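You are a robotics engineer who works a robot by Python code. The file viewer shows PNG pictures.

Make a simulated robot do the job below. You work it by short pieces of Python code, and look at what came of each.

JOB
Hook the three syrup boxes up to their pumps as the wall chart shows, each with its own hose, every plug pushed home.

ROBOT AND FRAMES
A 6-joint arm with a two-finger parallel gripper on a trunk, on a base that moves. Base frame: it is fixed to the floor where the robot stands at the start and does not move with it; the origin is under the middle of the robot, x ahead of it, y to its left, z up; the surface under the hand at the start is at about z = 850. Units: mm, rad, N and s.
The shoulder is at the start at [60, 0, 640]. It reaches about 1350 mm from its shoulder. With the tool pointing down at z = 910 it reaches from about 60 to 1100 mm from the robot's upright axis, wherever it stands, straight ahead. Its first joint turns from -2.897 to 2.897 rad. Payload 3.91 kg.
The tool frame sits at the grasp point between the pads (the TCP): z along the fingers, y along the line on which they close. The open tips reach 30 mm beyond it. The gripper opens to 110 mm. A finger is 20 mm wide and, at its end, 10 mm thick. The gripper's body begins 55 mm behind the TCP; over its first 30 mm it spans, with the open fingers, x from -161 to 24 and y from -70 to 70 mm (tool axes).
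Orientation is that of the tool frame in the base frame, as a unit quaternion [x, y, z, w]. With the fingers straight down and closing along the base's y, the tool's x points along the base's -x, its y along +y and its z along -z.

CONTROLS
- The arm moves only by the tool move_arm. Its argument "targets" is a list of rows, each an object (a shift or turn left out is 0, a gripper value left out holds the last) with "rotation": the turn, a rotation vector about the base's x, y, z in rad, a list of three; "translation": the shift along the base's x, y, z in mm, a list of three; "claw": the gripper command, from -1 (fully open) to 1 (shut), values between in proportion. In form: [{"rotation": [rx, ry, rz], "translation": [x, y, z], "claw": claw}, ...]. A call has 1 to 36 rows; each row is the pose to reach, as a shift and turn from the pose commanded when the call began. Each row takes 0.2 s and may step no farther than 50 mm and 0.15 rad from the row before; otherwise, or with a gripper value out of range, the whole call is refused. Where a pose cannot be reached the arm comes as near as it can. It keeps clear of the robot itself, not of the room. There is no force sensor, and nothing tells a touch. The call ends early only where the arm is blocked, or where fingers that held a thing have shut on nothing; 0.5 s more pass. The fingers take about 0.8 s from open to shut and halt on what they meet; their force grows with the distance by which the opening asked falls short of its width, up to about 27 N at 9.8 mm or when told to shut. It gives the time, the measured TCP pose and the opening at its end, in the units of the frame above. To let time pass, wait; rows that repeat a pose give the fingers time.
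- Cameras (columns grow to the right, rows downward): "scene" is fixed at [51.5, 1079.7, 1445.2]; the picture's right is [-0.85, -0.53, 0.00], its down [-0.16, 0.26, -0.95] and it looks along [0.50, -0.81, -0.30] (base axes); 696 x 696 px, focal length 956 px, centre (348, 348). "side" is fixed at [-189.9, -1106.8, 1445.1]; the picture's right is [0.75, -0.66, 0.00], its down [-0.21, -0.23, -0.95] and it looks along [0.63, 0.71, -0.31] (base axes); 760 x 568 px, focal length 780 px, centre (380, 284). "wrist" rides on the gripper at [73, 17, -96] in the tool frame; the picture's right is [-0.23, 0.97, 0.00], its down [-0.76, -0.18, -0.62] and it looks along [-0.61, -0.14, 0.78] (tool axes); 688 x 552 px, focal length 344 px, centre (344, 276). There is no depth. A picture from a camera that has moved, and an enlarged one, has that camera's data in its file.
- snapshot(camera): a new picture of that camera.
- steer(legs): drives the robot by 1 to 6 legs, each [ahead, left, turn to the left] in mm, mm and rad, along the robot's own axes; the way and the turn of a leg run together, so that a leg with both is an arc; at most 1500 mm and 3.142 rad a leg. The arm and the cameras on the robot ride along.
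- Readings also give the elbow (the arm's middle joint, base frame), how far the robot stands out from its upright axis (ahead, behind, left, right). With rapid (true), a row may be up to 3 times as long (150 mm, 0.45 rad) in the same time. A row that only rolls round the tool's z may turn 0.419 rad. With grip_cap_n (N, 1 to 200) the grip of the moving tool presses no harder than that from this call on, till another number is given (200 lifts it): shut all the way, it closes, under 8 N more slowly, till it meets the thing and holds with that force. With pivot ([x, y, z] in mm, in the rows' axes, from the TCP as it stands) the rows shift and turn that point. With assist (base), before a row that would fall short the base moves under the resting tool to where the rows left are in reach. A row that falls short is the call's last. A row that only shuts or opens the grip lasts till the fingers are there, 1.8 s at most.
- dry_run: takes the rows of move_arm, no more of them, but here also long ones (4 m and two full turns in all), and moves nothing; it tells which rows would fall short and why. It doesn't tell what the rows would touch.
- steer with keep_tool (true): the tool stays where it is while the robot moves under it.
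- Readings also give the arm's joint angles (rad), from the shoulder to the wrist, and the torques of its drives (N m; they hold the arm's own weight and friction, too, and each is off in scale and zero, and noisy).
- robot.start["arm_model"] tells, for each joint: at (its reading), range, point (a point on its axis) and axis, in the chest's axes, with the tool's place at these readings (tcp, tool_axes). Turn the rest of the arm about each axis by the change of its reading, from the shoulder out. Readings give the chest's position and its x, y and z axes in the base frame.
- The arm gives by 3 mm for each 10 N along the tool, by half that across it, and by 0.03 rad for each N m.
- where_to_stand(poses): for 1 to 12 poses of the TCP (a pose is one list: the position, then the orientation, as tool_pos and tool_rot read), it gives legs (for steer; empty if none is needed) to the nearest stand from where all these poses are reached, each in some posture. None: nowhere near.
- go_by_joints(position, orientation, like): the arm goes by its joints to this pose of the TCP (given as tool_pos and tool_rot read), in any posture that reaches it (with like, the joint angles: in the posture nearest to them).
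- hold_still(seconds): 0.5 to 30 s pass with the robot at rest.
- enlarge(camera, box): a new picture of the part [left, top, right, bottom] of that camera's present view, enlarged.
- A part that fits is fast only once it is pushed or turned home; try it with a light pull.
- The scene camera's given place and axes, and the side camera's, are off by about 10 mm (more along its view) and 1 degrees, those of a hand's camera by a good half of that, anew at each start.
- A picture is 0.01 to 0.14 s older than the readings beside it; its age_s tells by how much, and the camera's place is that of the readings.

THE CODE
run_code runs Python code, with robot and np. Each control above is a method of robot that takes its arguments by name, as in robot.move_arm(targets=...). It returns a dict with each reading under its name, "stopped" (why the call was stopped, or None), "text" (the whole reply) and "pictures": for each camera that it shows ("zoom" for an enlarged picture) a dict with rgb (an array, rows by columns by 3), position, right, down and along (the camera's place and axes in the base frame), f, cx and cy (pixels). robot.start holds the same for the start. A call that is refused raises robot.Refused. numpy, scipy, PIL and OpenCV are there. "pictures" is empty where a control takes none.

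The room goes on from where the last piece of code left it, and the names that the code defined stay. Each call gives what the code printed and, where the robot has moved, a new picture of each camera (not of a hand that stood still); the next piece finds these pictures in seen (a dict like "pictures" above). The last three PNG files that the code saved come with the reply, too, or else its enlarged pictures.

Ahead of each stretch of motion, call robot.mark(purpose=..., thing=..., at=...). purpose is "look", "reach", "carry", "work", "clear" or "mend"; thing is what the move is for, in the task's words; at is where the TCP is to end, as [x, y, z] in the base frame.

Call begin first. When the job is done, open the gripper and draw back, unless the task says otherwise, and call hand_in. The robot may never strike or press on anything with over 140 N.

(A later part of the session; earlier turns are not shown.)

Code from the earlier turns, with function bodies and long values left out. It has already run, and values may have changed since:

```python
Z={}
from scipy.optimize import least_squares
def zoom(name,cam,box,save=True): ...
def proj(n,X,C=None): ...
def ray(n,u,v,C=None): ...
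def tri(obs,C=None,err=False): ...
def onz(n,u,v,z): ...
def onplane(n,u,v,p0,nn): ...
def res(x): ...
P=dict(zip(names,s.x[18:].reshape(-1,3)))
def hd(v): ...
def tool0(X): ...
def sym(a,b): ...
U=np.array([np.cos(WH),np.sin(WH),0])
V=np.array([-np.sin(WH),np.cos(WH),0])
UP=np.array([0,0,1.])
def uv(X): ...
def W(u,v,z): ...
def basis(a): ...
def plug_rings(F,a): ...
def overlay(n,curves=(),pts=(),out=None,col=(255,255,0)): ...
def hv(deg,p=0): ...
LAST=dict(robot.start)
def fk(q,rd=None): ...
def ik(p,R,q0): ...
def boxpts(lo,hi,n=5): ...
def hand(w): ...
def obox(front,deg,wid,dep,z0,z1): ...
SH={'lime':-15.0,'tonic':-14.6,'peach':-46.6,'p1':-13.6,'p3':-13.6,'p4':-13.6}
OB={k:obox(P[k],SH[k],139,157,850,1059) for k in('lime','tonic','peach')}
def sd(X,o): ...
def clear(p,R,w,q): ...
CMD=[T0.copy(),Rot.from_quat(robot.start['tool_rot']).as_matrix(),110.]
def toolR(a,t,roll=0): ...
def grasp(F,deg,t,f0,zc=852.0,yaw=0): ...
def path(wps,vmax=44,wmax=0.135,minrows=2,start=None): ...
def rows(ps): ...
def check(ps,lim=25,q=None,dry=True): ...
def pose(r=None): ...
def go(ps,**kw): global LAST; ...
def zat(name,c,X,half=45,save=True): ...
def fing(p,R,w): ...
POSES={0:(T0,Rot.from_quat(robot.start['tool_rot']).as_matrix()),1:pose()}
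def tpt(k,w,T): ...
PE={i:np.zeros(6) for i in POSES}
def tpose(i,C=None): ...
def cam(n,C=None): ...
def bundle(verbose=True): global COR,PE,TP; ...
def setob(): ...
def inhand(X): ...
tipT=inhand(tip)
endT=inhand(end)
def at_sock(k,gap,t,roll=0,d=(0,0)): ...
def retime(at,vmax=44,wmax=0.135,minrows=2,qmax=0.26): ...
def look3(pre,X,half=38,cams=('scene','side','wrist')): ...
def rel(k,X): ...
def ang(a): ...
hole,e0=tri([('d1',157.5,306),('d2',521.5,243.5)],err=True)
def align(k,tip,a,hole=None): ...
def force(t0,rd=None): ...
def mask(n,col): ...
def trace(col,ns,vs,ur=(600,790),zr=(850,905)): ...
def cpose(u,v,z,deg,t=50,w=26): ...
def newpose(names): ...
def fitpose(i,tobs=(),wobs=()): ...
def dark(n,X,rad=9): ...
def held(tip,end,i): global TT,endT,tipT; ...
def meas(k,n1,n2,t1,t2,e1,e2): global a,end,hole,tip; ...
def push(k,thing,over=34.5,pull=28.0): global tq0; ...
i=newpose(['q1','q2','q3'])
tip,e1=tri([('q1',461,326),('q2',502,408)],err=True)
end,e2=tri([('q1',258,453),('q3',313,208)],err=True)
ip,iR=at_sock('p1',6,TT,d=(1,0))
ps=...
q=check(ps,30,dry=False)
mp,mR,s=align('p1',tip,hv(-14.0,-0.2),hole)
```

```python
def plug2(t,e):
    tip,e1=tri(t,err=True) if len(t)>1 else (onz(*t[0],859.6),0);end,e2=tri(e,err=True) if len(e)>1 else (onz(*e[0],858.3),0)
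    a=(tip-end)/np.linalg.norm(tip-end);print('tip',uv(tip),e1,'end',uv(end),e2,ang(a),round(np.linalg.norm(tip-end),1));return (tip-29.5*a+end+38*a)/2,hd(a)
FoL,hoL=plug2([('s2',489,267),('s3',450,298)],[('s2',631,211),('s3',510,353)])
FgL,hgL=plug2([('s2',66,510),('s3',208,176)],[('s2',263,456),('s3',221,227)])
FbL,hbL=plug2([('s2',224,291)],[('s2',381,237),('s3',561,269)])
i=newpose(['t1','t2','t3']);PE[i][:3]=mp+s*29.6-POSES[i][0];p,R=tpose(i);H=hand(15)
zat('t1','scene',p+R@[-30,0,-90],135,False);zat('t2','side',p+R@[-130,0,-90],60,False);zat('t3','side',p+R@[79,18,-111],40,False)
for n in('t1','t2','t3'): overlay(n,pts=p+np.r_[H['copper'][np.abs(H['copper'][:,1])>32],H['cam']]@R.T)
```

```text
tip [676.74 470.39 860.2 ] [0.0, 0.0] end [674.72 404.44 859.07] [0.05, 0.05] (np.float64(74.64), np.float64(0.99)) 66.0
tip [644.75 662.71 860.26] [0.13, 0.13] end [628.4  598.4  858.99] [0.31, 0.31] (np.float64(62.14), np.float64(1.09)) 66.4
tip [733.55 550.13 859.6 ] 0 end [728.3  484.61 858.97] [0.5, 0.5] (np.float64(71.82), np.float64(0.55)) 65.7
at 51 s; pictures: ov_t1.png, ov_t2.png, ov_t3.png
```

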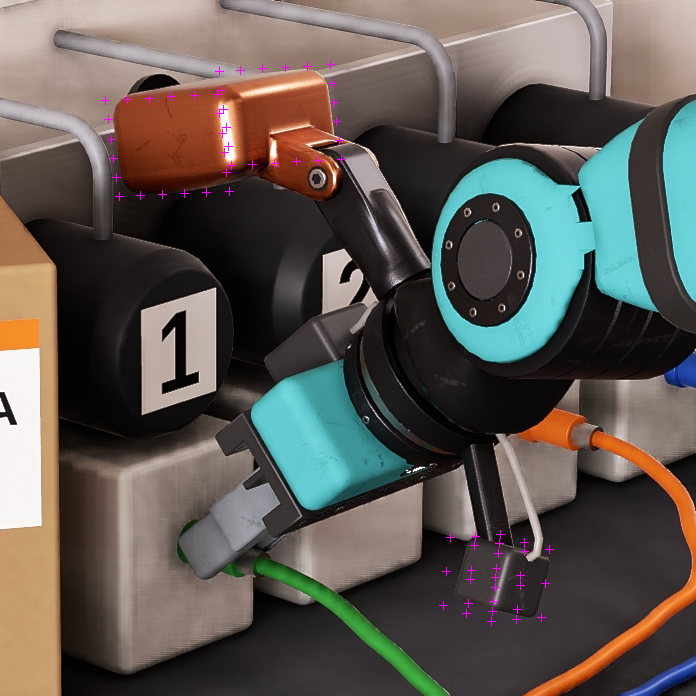

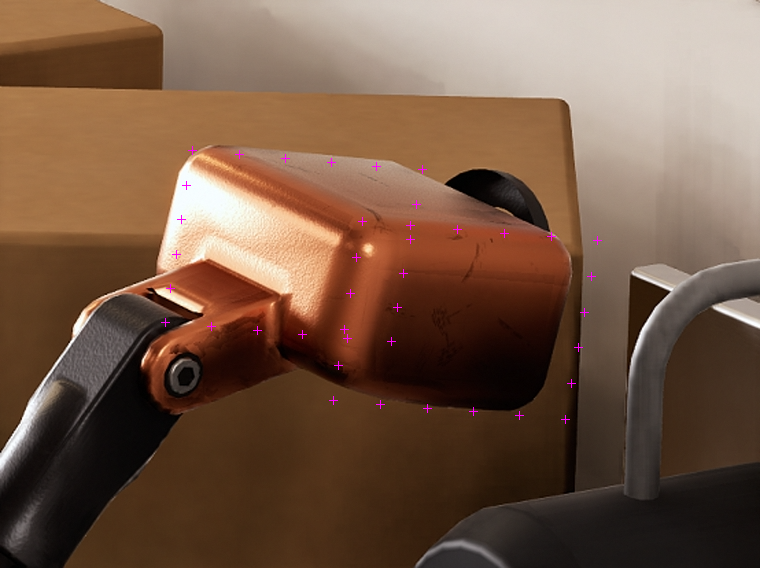

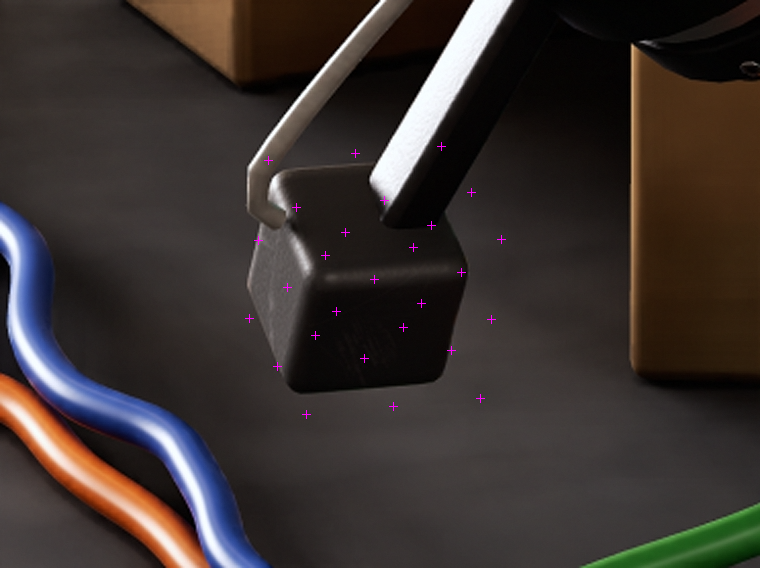

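```python
_hand=hand
def hand(w):
    H=_hand(w);c=np.array([79,18,-111.5]);H['cam']=c+(H['cam']-c)*11.7/13+[0.5,0,-1.5];return H
gp,gR=grasp(FoL,hoL,55.5,-19.5,zc=FoL[2]-7.7)
hov=(gp+UP*30,gR,30)
rel0=(CMD[0].copy(),CMD[1].copy(),26)
ps=[rel0]+path([(CMD[0]+UP*60-U*75,toolR(hv(-13.5),40),26),(W(610,60,1000),toolR(hv(20),30),30),(hov[0]+UP*60-U*30-V*20,toolR(hv(70),48),30),hov],start=rel0)
q=check(ps,35,dry=False);q=check([(gp,gR,30)],35,q,False)
tipT0=(FoL+29.5*hv(hoL,1)-gp)@gR;tipT=tipT0
for roll in(0,15,25,35,45):
    print(roll);check([(*at_sock('peach',g,54.4,roll),0) for g in(20,6,-6,-18,-30)],25,np.array([-.1,0,0,2,-1,.6,1]),False)
```

```text
16 rows; close: {('finger', 'pumps'): (7.6, 0), ('finger', 'table'): (32.4, 15), ('body', 'tonic'): (18.4, 15), ('copper', 'pumps'): (29.6, 0), ('copper', 'pipes'): (33.6, 0), ('wrist', 'tonic'): (22.8, 15)}
 q end [-0.11  0.15  0.    1.87  1.11  1.02 -1.77] min [-0.11 -0.16  0.    1.87  0.2   0.31 -1.77] max [ 0.32  0.15  0.    2.    1.11  1.02 -0.26] step [0.04 0.06 0.   0.03 0.08 0.12 0.13]
1 rows; close: {('finger', 'table'): (2.4, 0), ('body', 'tonic'): (18.4, 0), ('cam', 'table'): (11.8, 0), ('wrist', 'tonic'): (20.7, 0)}
 q end [-0.11  0.17  0.    1.9   1.14  1.   -1.83] min [-0.11  0.17  0.    1.9   1.14  1.   -1.83] max [-0.11  0.17  0.    1.9   1.14  1.   -1.83] step 
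0
5 rows; close: {('finger', 'peach'): (7.5, 4), ('body', 'tonic'): (-4.0, 4), ('copper', 'tonic'): (17.1, 2), ('copper', 'peach'): (7.5, 4)}
 q end [-0.21  0.09  0.    1.92 -1.11  0.89  1.66] min [-0.28  0.05  0.    1.92 -1.11  0.89  1.66] max [-0.21  0.09  0.    1.97 -1.1   0.95  1.71] step [0.02 0.01 0.   0.01 0.   0.02 0.01]
15
5 rows; close: {('finger', 'peach'): (7.5, 4), ('body', 'tonic'): (10.4, 4), ('copper', 'peach'): (6.7, 4)}
 q end [-0.18  0.04  0.    1.98 -1.17  0.71  1.91] min [-0.25 -0.    0.    1.98 -1.17  0.71  1.91] max [-0.18  0.04  0.    2.03 -1.17  0.77  1.96] step [0.02 0.01 0.   0.01 0.   0.02 0.01]
25
5 rows; close: {('finger', 'peach'): (7.5, 4), ('body', 'tonic'): (20.6, 4), ('copper', 'peach'): (6.7, 4)}
 q end [-0.16  0.02  0.    2.03 -1.27  0.59  2.13] min [-0.23 -0.03  0.    2.03 -1.27  0.59  2.13] max [-0.16  0.02  0.    2.08 -1.27  0.66  2.17] step [0.02 0.01 0.   0.01 0.   0.02 0.01]
35
5 rows; close: {('finger', 'peach'): (7.5, 4), ('copper', 'peach'): (6.8, 4)}
 q end [-0.14 -0.    0.    2.07 -1.44  0.49  2.43] min [-0.21 -0.05  0.    2.07 -1.44  0.49  2.43] max [-0.14 -0.    0.    2.12 -1.43  0.56  2.45] step [0.02 0.01 0.   0.01 0.01 0.02 0.01]
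45
5 rows; close: {('finger', 'peach'): (7.5, 4), ('copper', 'peach'): (17.7, 4)}
 q end [-0.12 -0.02  0.    2.12 -1.72  0.42  2.82] min [-0.2  -0.06  0.    2.12 -1.72  0.42  2.81] max [-0.12 -0.02  0.    2.17 -1.67  0.49  2.82] step [0.02 0.01 0.   0.01 0.02 0.02 0.  ]
at 51 s; pictures: none, as the robot has not moved
```

```python
robot.mark(purpose='clear',thing='green hose plug in pump 1',at=[float(x) for x in CMD[0]])
go(ps[:1])
robot.mark(purpose='reach',thing='orange hose plug, box end',at=[float(x) for x in gp])
go(ps[1:])
look3('u',FoL+UP*25-hv(hoL)*20,65)
```

```text
t 51.6 stopped None pos [ 743.6 -212.   919.3] err [-0.36 -1.02  1.18] rot err deg [-0.07  0.14 -0.16] w 26.3 tq [-0.4, -23.89, 1.29, -22.0, -0.01, -1.06, -0.03]
t 55.8 stopped None pos [752.  231.3 905.7] err [ 1.45 -1.87 -1.54] rot err deg [ 0.16  0.04 -0.13] w 29.3 tq [0.42, -31.82, 1.43, -21.09, 1.13, 0.38, -0.08]
at 56 s; pictures: scene, wrist, side, u1.png, u2.png, u3.png
```

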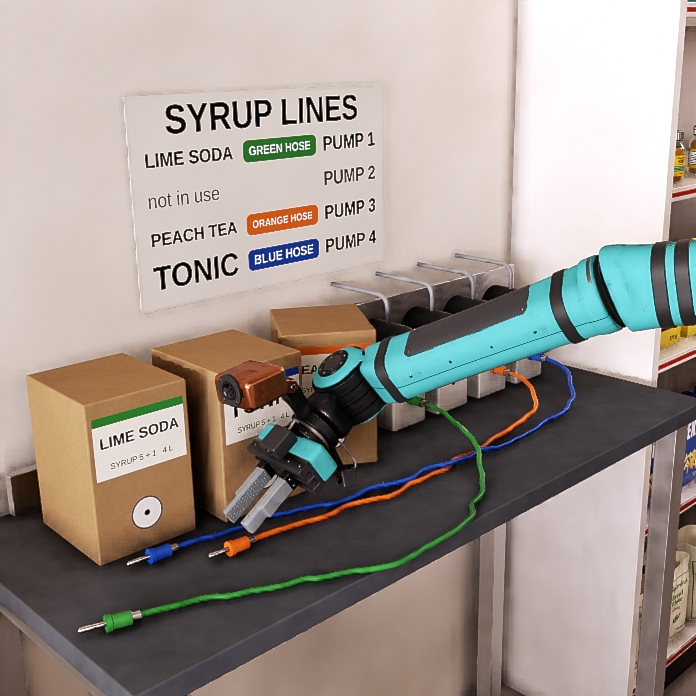

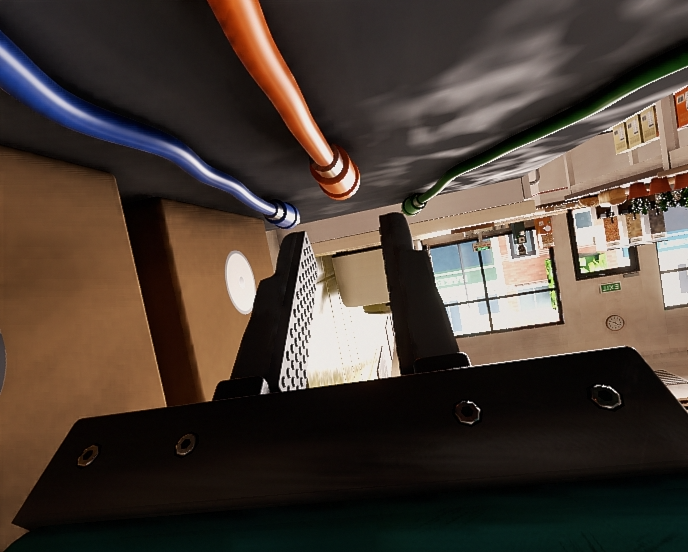

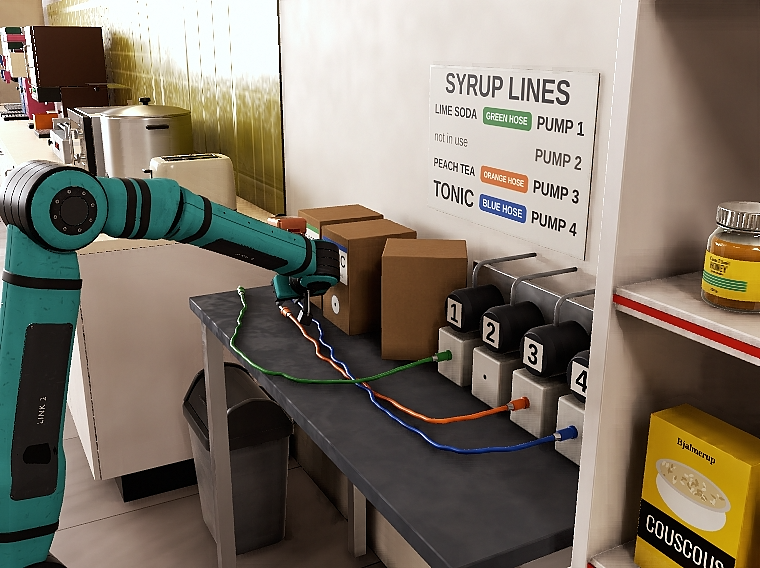

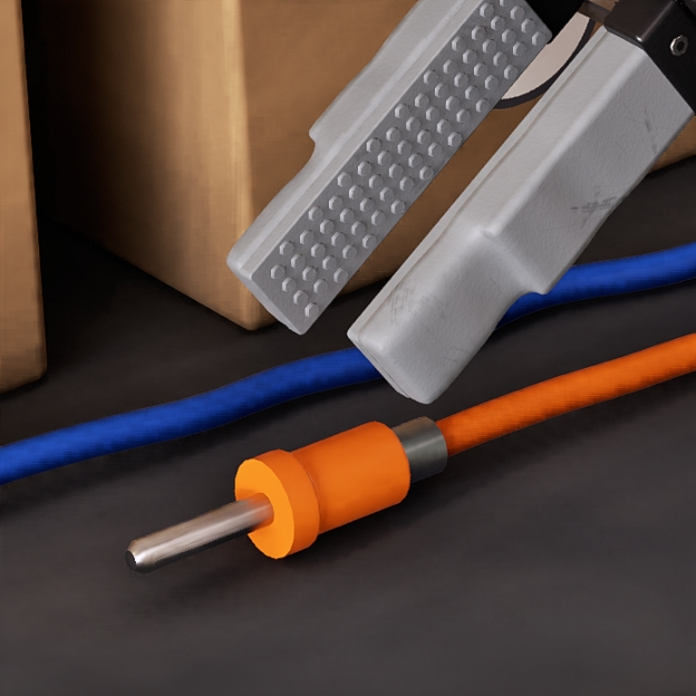

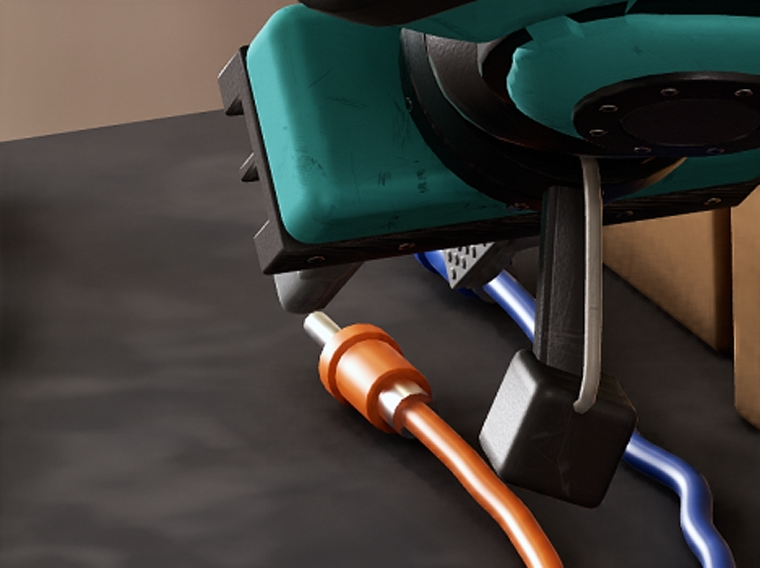

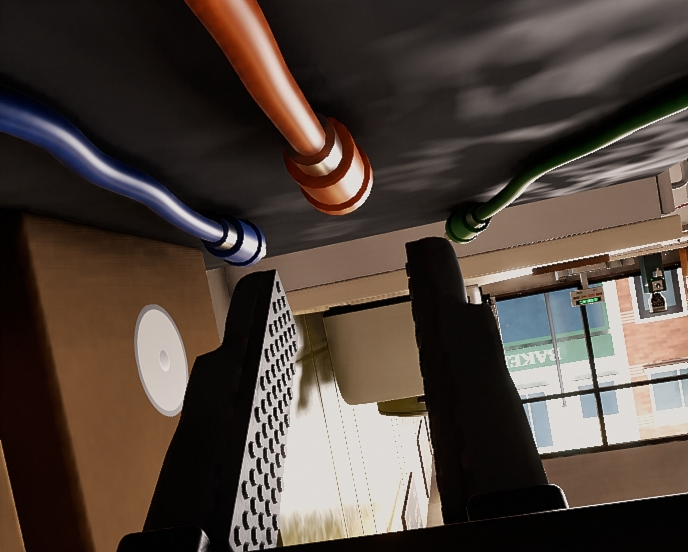

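```python
i=newpose(['u1','u2','u3'])
FoL,hoL=plug2([('u1',131,559),('u2',312,320)],[('u1',432,441),('u2',412,415)])
tobU=[(('f',1,-1),'u1',303,335),(('f',-1,-1),'u1',247,279),(('f',-1,1),'u1',347,334),(('c',-1,1),'u1',679,45),(('so',0,1),'u2',316,260),(('si',0,1),'u2',406,247),(('si',0,-1),'u2',621,214),(('so',0,-1),'u2',714,201)]
fitpose(i,tobU,[(P['lime'],'u3',165,360),(FoL-38*hv(hoL,1),'u3',311,141)])
OFF=tpose(i)[0]-CMD[0]
gp,gR=grasp(FoL,hoL,55.5,-19.5,zc=FoL[2]-7.9);gp=gp-OFF;print(uv(gp-CMD[0]))
assert np.linalg.norm(OFF)<4
go([(gp+UP*20,gR,30),(gp+UP*7,gR,30),(gp,gR,30),(gp,gR,0)])
look3('v',FoL+UP*8-hv(hoL)*8,50)
```

```text
tip [676.73 471.6  860.16] [0.06, 0.06] end [674.58 403.62 858.6 ] [0.25, 0.25] (np.float64(74.58), np.float64(1.32)) 68.0
true-CMD uv [ 1.08 -1.94 -1.45] [-0.1  -0.   -0.36] res [-0.48  0.11  1.06 -1.48 -1.25 -0.37 -0.69  0.7  -0.05  0.08  0.86 -0.3   2.23  0.32 -1.43  0.29 -2.48  0.09 -1.5   0.6 ]
[ -1.19   2.13 -28.98]
t 57.2 stopped None pos [750.  233.7 878.3] err [ 0.1  -1.83  0.04] rot err deg [ 0.16  0.04 -0.07] w 14.2 tq [0.41, -32.34, 1.13, -20.47, 0.92, 0.33, -0.04]
at 57 s; pictures: scene, wrist, side, v1.png, v2.png, v3.png
```

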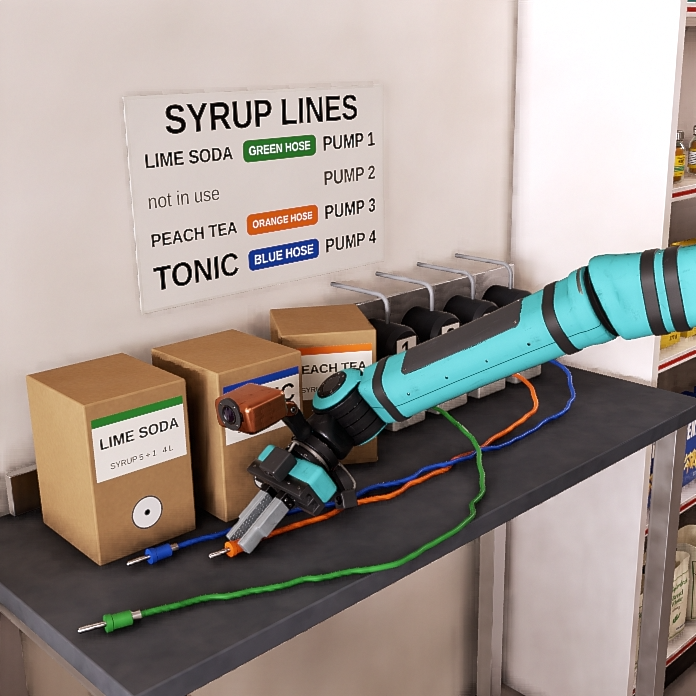

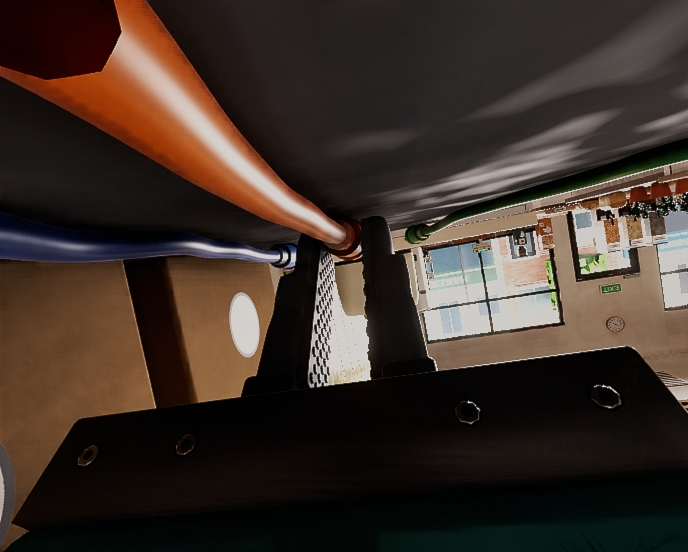

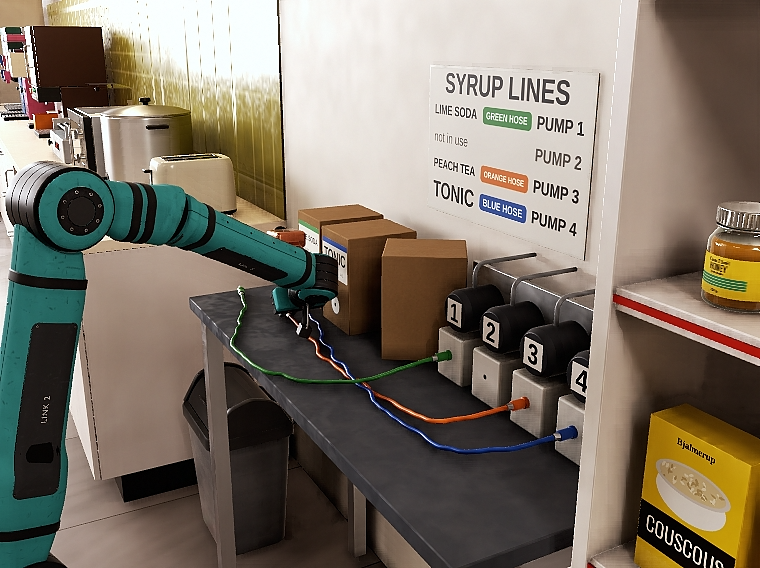

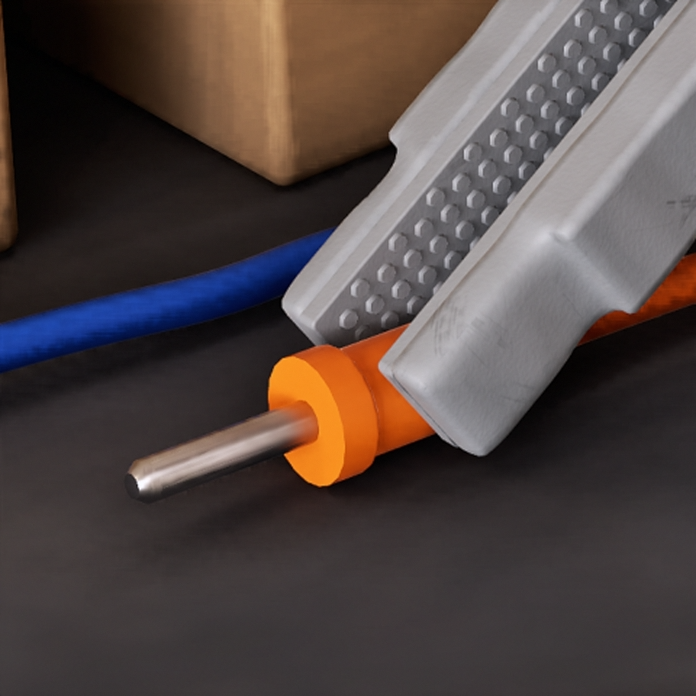

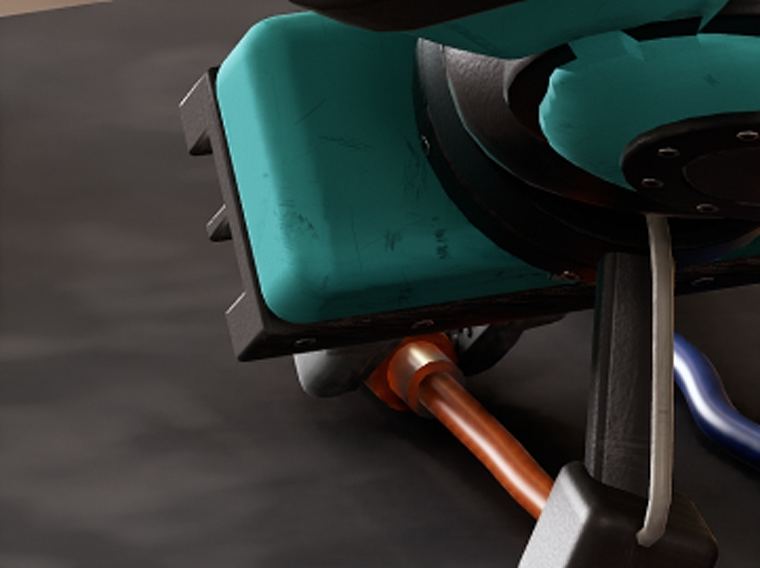

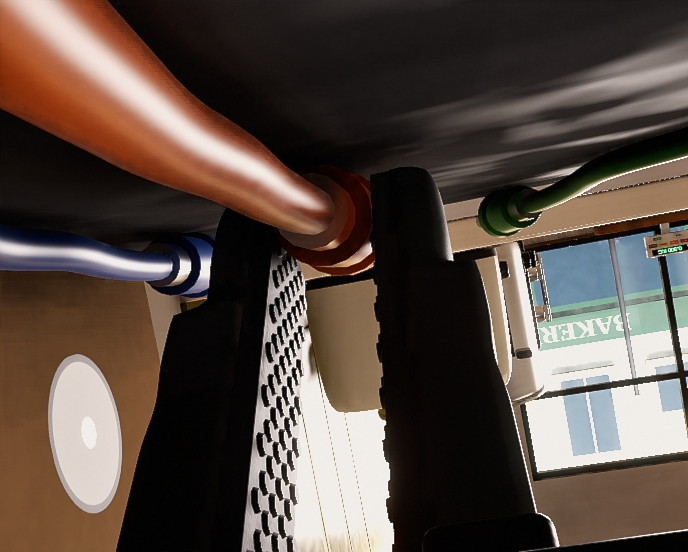

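```python
i=newpose(['v1','v2','v3'])
fitpose(i,[(('f',-1,1),'v1',378,365),(('f',-1,-1),'v1',309,328),(('so',0,1),'v2',305,344),(('si',0,1),'v2',423,326),(('si',0,-1),'v2',703,283)],[(P['lime'],'v3',88.5,433)])
p,R=tpose(i);tip=onplane('v1',132,487,p,R[:,1]);end=tri([('v2',436,389),('v3',309,211)]);print(uv(tip),uv(end),uv(onplane('v2',436,389,p,R[:,1])))
held(FoL+29.7*hv(hoL,1.3),FoL-38*hv(hoL,1.3),i)
zl=P['tonLabBR'][2]
for nm,a_,b_ in [('lime',('d',22.5,297),('d',292,209)),('tonic',('d',413,183),('d',636.5,108)),('peach',('g',165,387),('g',434,366))]:
    A=onz(*a_,zl);B=onz(*b_,zl);print(nm,'label',hd(A-B)-90,A,B)
c1=tri([('j',455,292),('q',42,532)]);c2=tri([('j',328,144),('q',267,537)]);c3=tri([('g',38,37),('q',263,489)]);c4=tri([('g',80,140),('q',56,485)])
print(hd(c2-c1),hd(c3-c4),hd(c4-c1)-90,hd(c3-c2)-90,hd(onz('n',688,295,850.2)-onz('n',516,225,850.2))-90, hd(P['peach']-P['peachBR'])-90,P['peach'])
zat('w4','side',np.array([820,-90,950.]),135);zat('w5','scene',np.array([810,-30,1020.]),90)
```

```text
true-CMD uv [ 0.14 -0.8  -1.06] [ 0.17 -0.08 -0.04] res [-1.06 -0.07  1.05 -1.32  0.34  0.12 -0.03 -0.13 -0.7  -0.6  -0.05  1.45]
[675.8  471.37 859.75] [674.76 406.6  856.51] [673.61 403.67 857.64]
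in hand [-23.76  -0.92  65.07] [15.66 -0.96 10.03] 67.69999999999997
tilt 54.38849202840426
lime label -15.289201561135272 [876.98 366.27 959.35] [844.04 245.77 959.35]
tonic label -14.741091709329424 [817.91 197.8  959.35] [786.13  77.03 959.35]
peach label -46.98965329563329 [831.77   7.73 959.35] [755.43 -63.48 959.35]
-45.99435703011145 -46.82415578589395 -46.43176542003916 -46.70727717812875 -46.16891929414232 -45.45621093783934 [800.8  -20.38 899.3 ]
at 57 s; pictures: w4.png, w5.png
```

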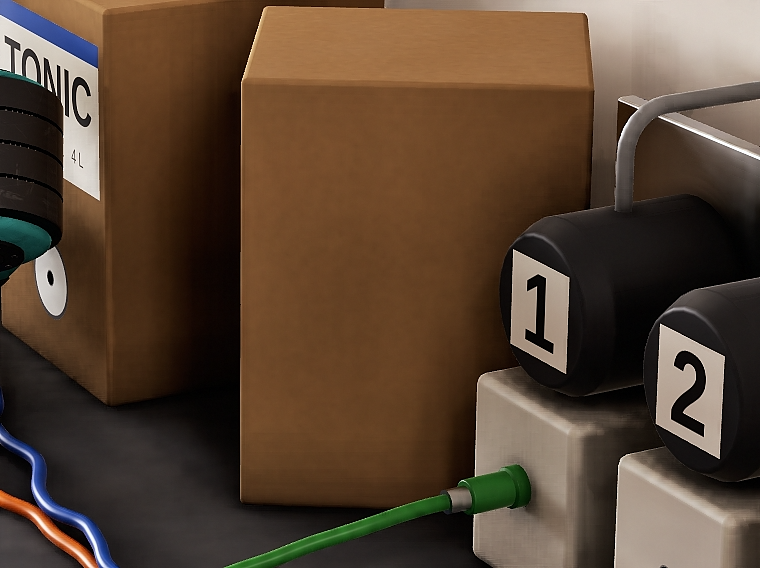

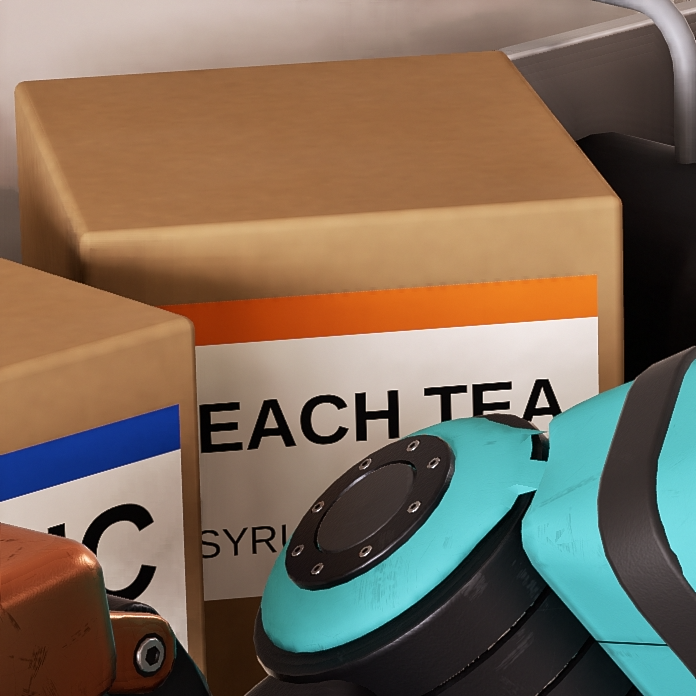

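```python
SH['peach']=-46.5;SH['lime']=-15.0;SH['tonic']=-14.6;setob()
def plugclear(ps):
    print('pin clear',[round(min(float(sd(p+R@tipT,OB[o])) for o in OB)-3) for p,R,w in ps]);print(np.array([uv(p+R@endT) for p,R,w in ps]).T.round())
ip,iR=at_sock('peach',14,TT,22)
ps=path([(CMD[0]+UP*75-U*10,toolR(hv(68),48),0),(W(635,330,955),toolR(hv(5),34,0),0),(W(640,215,945),toolR(hv(-42),48,20),0),(ip,iR,0)])
q=check(ps,35,dry=False);plugclear(ps)
```

```text
20 rows; close: {('finger', 'tonic'): (32.4, 19), ('finger', 'table'): (18.8, 0), ('body', 'tonic'): (23.5, 0), ('copper', 'tonic'): (31.0, 6), ('cam', 'table'): (33.6, 0), ('wrist', 'tonic'): (34.0, 0)}
 q end [-0.23 -0.01  0.    2.05 -1.23  0.68  2.09] min [-0.25 -0.12  0.    1.89 -1.23  0.4  -1.74] max [-0.12  0.14  0.    2.07  1.09  0.97  2.09] step [0.01 0.04 0.   0.02 0.18 0.08 0.25]
pin clear [22, 36, 45, 51, 55, 54, 47, 44, 40, 37, 34, 31, 28, 25, 21, 22, 36, 44, 24, 11]
[[671. 666. 662. 658. 654. 652. 649. 648. 647. 646. 647. 647. 649. 651. 655. 661. 670. 684. 701. 715.]
 [403. 396. 387. 377. 368. 357. 347. 336. 326. 317. 307. 298. 288. 277. 264. 251. 238. 225. 216. 213.]
 [876. 893. 904. 911. 916. 920. 923. 925. 926. 927. 927. 927. 926. 925. 923. 920. 917. 911. 905. 899.]]
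at 57 s; pictures: none, as the robot has not moved
```

```python
robot.mark(purpose='carry',thing='orange hose plug to the peach tea box',at=[float(x) for x in ip])
r=go(ps)
s=hv(SH['peach'])
zat('x1','scene',P['peach']-s*20,55);zat('x2','side',P['peach']-s*50,55);zat('x3','wrist',P['peach'],55)
```

```text
t 61.9 stopped None pos [739.8  31.4 915.3] err [-0.38 -1.99 -1.22] rot err deg [-0.21 -0.11  0.04] w 14.2 tq [-0.35, -22.51, 1.03, -20.86, -0.93, 0.3, -0.05]
at 62 s; pictures: scene, wrist, side, x1.png, x2.png, x3.png
```

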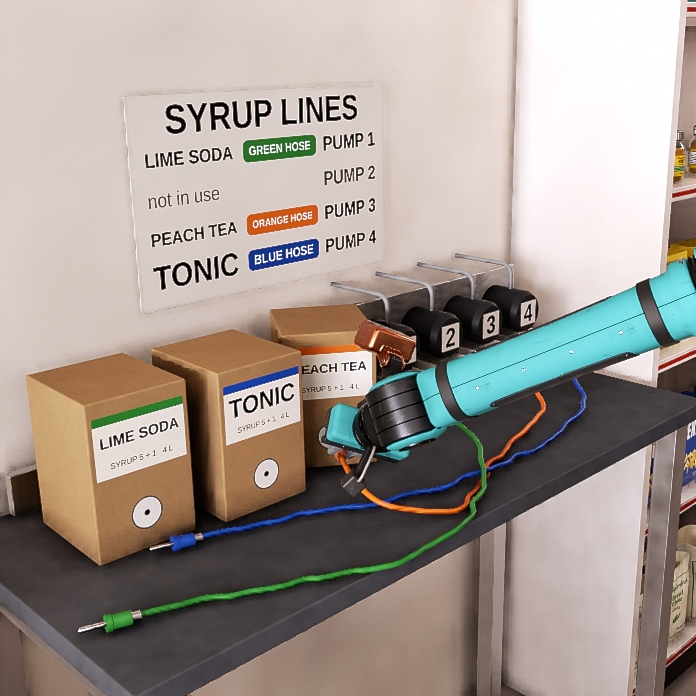

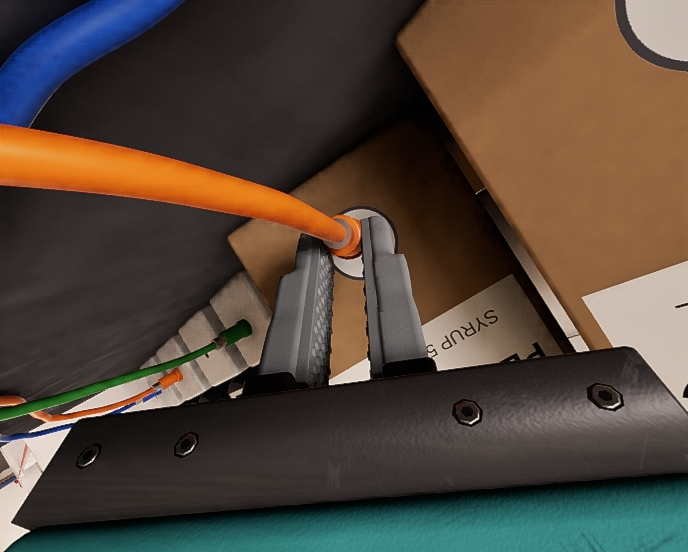

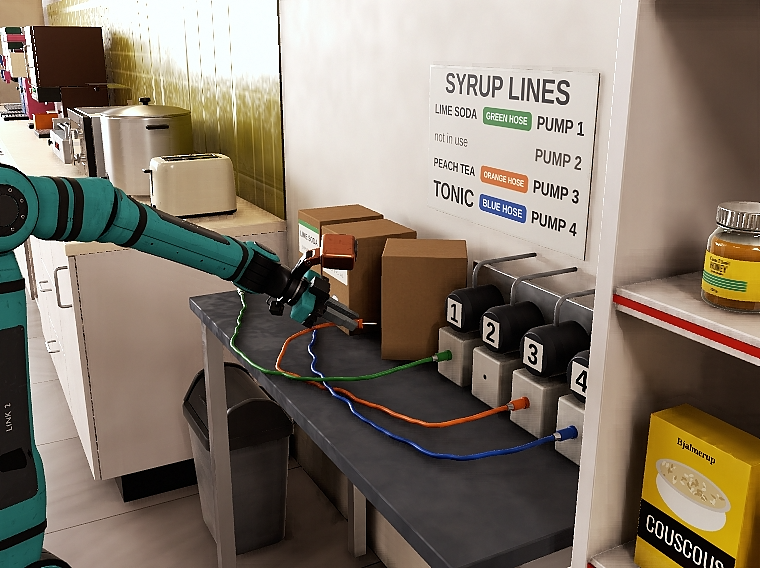

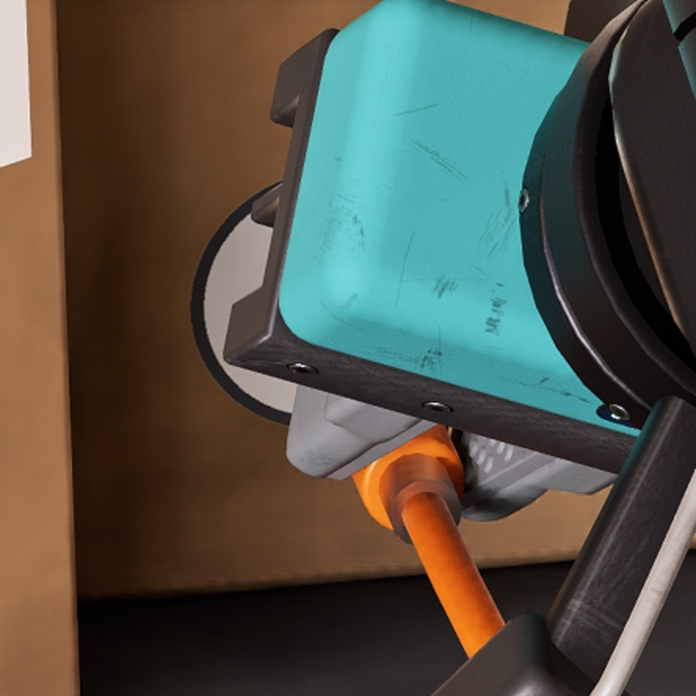

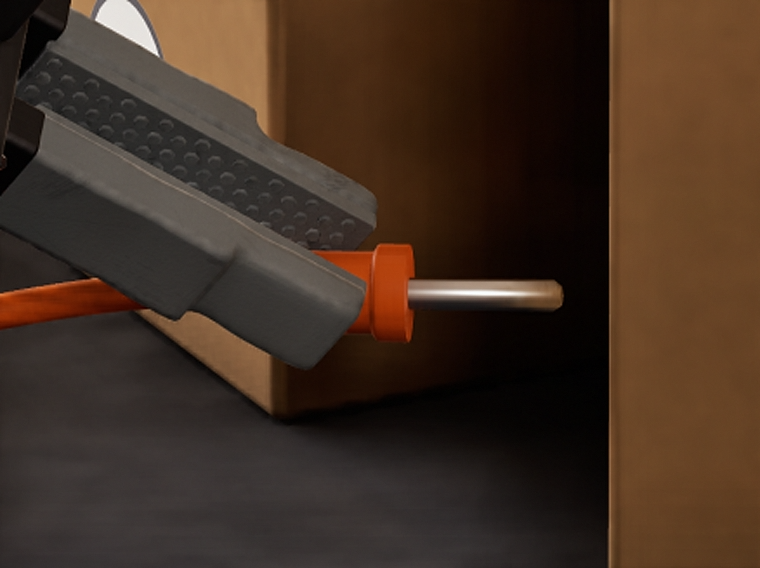

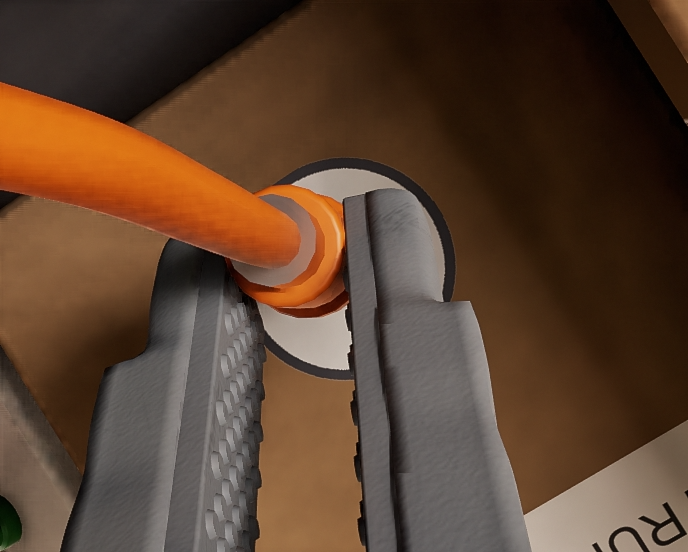

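```python
i=newpose(['x1','x2','x3'])
fitpose(i,[(('so',0,1),'x1',302,368),(('si',0,1),'x1',437,405),(('f',-1,-1),'x2',366,281),(('f',-1,1),'x2',375,225)],[(P['peach'],'x3',344.5,268.3)])
p,R=tpose(i)
def fitplug(i,obs):
    p,R=tpose(i)
    def un(x):
        a=np.array([-np.cos(x[3]),x[4],np.sin(x[3])]);return p+R@x[:3],R@a/np.linalg.norm(a)
    def f(x):
        t,a=un(x);r=[(x[1]-50*x[4])/0.25,x[4]/0.005]
        for d,n,u,v in obs: X=t-d*a;r+=list((proj(n,X)-[u,v])*np.linalg.norm(X-cam(n)[0])/Z[n]['f']/0.25)
        return r
    s=least_squares(f,np.r_[tipT,np.radians(TT),0],x_scale=[1,1,1,.01,.01]);print('in hand',s.x[:3],np.degrees(s.x[3:]),'res',s.fun);return un(s.x)
tip,a=fitplug(i,[(0,'x2',563,295),(29.7,'x2',409,294),(67.7,'x1',426,513),(67.7,'x3',272,240)])
print(rel('peach',tip),ang(a),'hole by wrist',rel('peach',onplane('x3',344.5,268.3,P['peach'],s)))
th=np.linspace(0,2*np.pi,60);ring=P['peach']+22.3*(np.outer(np.cos(th),np.cross(UP,s))+np.outer(np.sin(th),UP))
for n in('x1','x2','x3'): overlay(n,plug_rings(tip-29.5*a,a)+[ring,np.array([P['peach'],P['peach']-80*s])])
```

```text
true-CMD uv [-0.99 -1.41 -0.62] [-0.08  0.01 -0.11] res [ 0.08 -0.51  0.1   0.31  0.38  0.26 -0.23  0.59 -2.    0.06]
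in hand [-23.31   0.12  65.61] [53.66 -0.05] res [ 0.66 -0.17 -0.69  0.56  0.5  -0.97 -1.31 -0.9  -2.46 -0.19]
[-13.86  -1.5   -1.15] (np.float64(-46.92), np.float64(0.71)) hole by wrist [0.   0.68 0.41]
at 62 s; pictures: ov_x1.png, ov_x2.png, ov_x3.png
```

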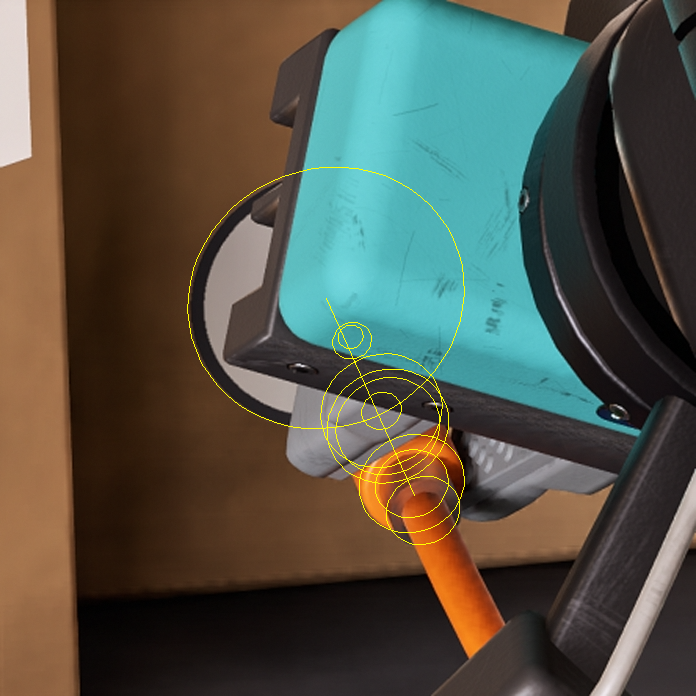

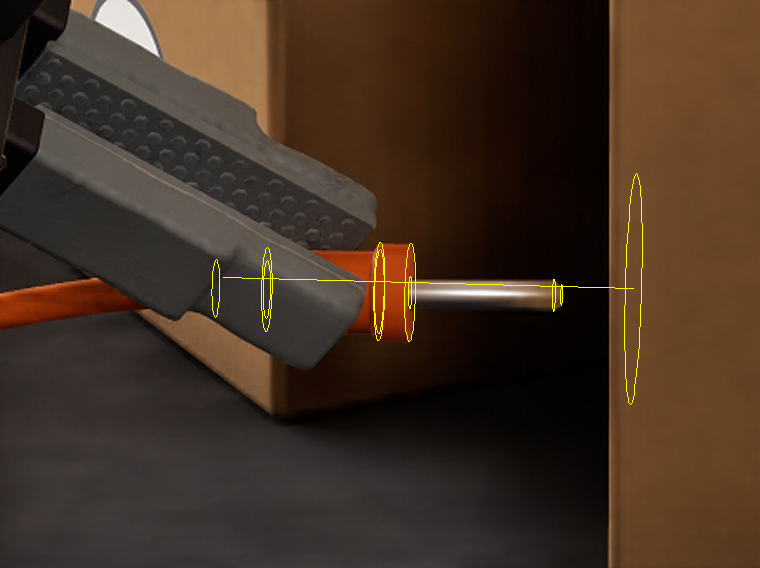

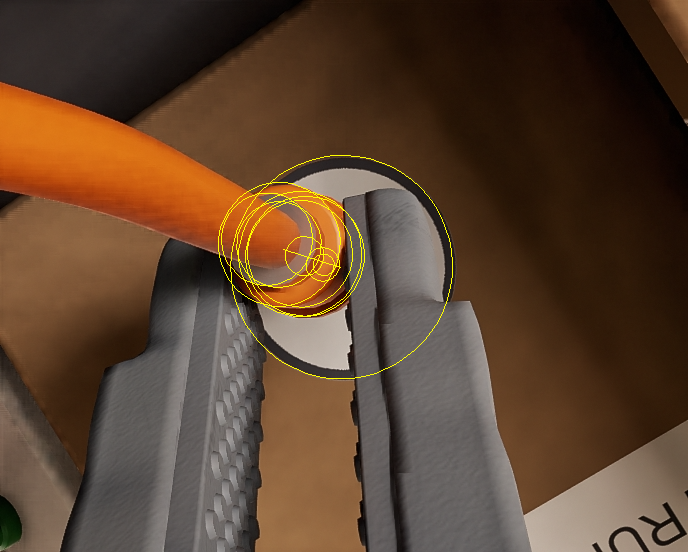

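```python
hole=P['peach'].copy()
mp,mR,s=align('peach',tip-0.1*np.cross(UP,s),hv(-46.85,0.35),hole)
check([(mp+s*30,mR,0)],25,dry=False)
tq0=np.array(LAST['joint torques'])
robot.mark(purpose='work',thing='orange hose plug in the peach tea box, pushed home',at=[float(x) for x in mp+s*30])
go([(mp+s*d,mR,0) for d in(-9,-4,-0.5,3,9,16)]);print(force(tq0),(pose()[0]-mp)@s)
zat('y1','side',P['peach']-s*50,55);zat('y2','side',P['peach']-s*40+UP*90,130)
```

```text
1 rows; close: {('finger', 'peach'): (6.5, 0), ('body', 'tonic'): (16.6, 0), ('copper', 'peach'): (4.5, 0)}
 q end [-0.16  0.02  0.    2.01 -1.21  0.62  2.03] min [-0.16  0.02  0.    2.01 -1.21  0.62  2.03] max [-0.16  0.02  0.    2.01 -1.21  0.62  2.03] step 
t 63.8 stopped None pos [760.9  11.2 918.5] err [-0.8  -1.24  0.42] rot err deg [-0.09  0.28 -0.6 ] w 14.2 tq [0.41, -24.32, 1.27, -24.45, -1.58, -0.46, -0.14]
[4.66 1.45 3.35] 16.347153241429638
at 64 s; pictures: scene, wrist, side, y1.png, y2.png
```

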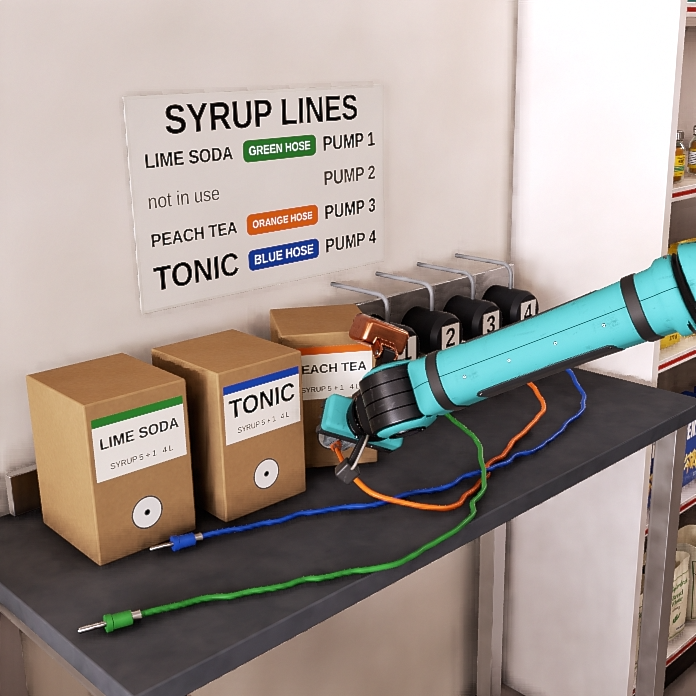

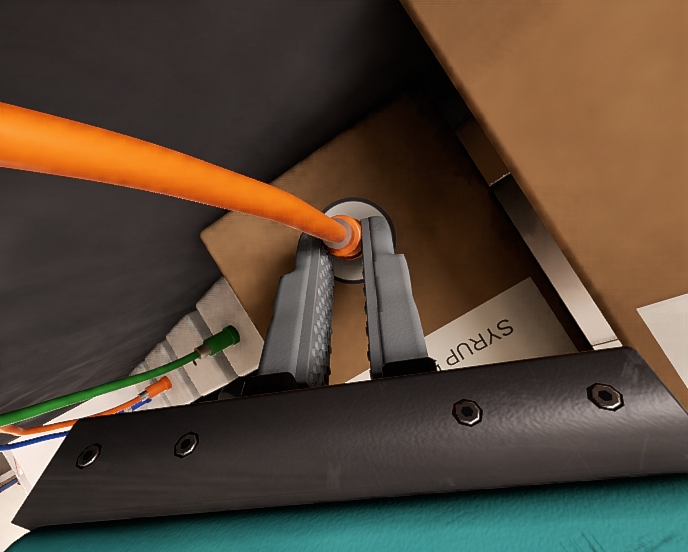

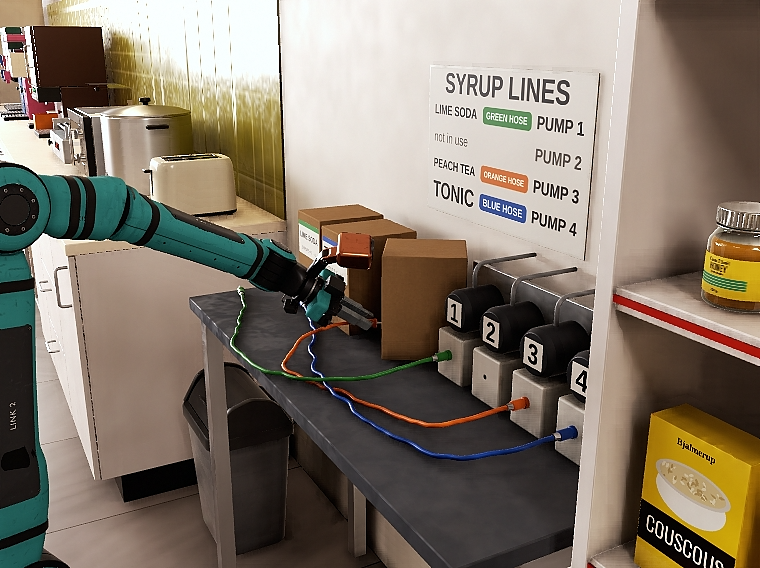

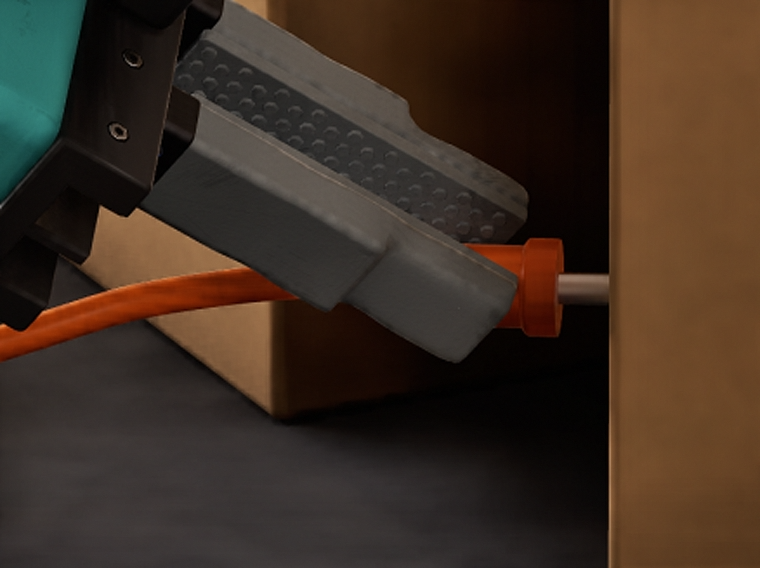

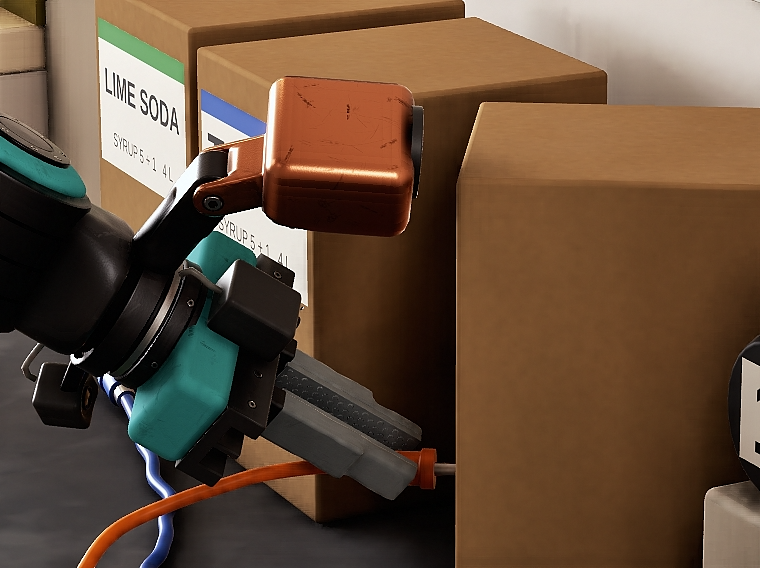

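```python
go([(mp+s*d,mR,0) for d in(21,26,30.5,34.5)]);dep=(pose()[0]-mp)@s;print(force(tq0),dep)
zat('z1','side',P['peach']-s*50,55)
if dep>27.5:
    robot.mark(purpose='work',thing='orange hose plug in the peach tea box, light pull',at=[float(x) for x in mp+s*28])
    go([(mp+s*d,mR,0) for d in(30.5,28)]);print(force(tq0),(pose()[0]-mp)@s)
    zat('z2','side',P['peach']-s*50,55)
zat('z3','scene',W(720,450,865),90)
```

```text
t 65.0 stopped None pos [771.1  -0.1 918.9] err [-3.34  0.88  0.82] rot err deg [ 0.1   0.32 -0.63] w 14.2 tq [3.81, -22.47, 1.39, -25.44, -1.88, -0.53, -0.21]
[11.55 -0.88  2.18] 31.565100305944814
t 65.8 stopped None pos [771.   -0.1 918.7] err [ 1.04 -3.83  0.62] rot err deg [ 0.09  0.18 -0.49] w 14.2 tq [-2.73, -25.04, 1.24, -22.12, -0.48, -0.71, -0.42]
[-3.19  4.96  2.05] 31.49626484837542
at 66 s; pictures: scene, wrist, side, z1.png, z2.png, z3.png
```

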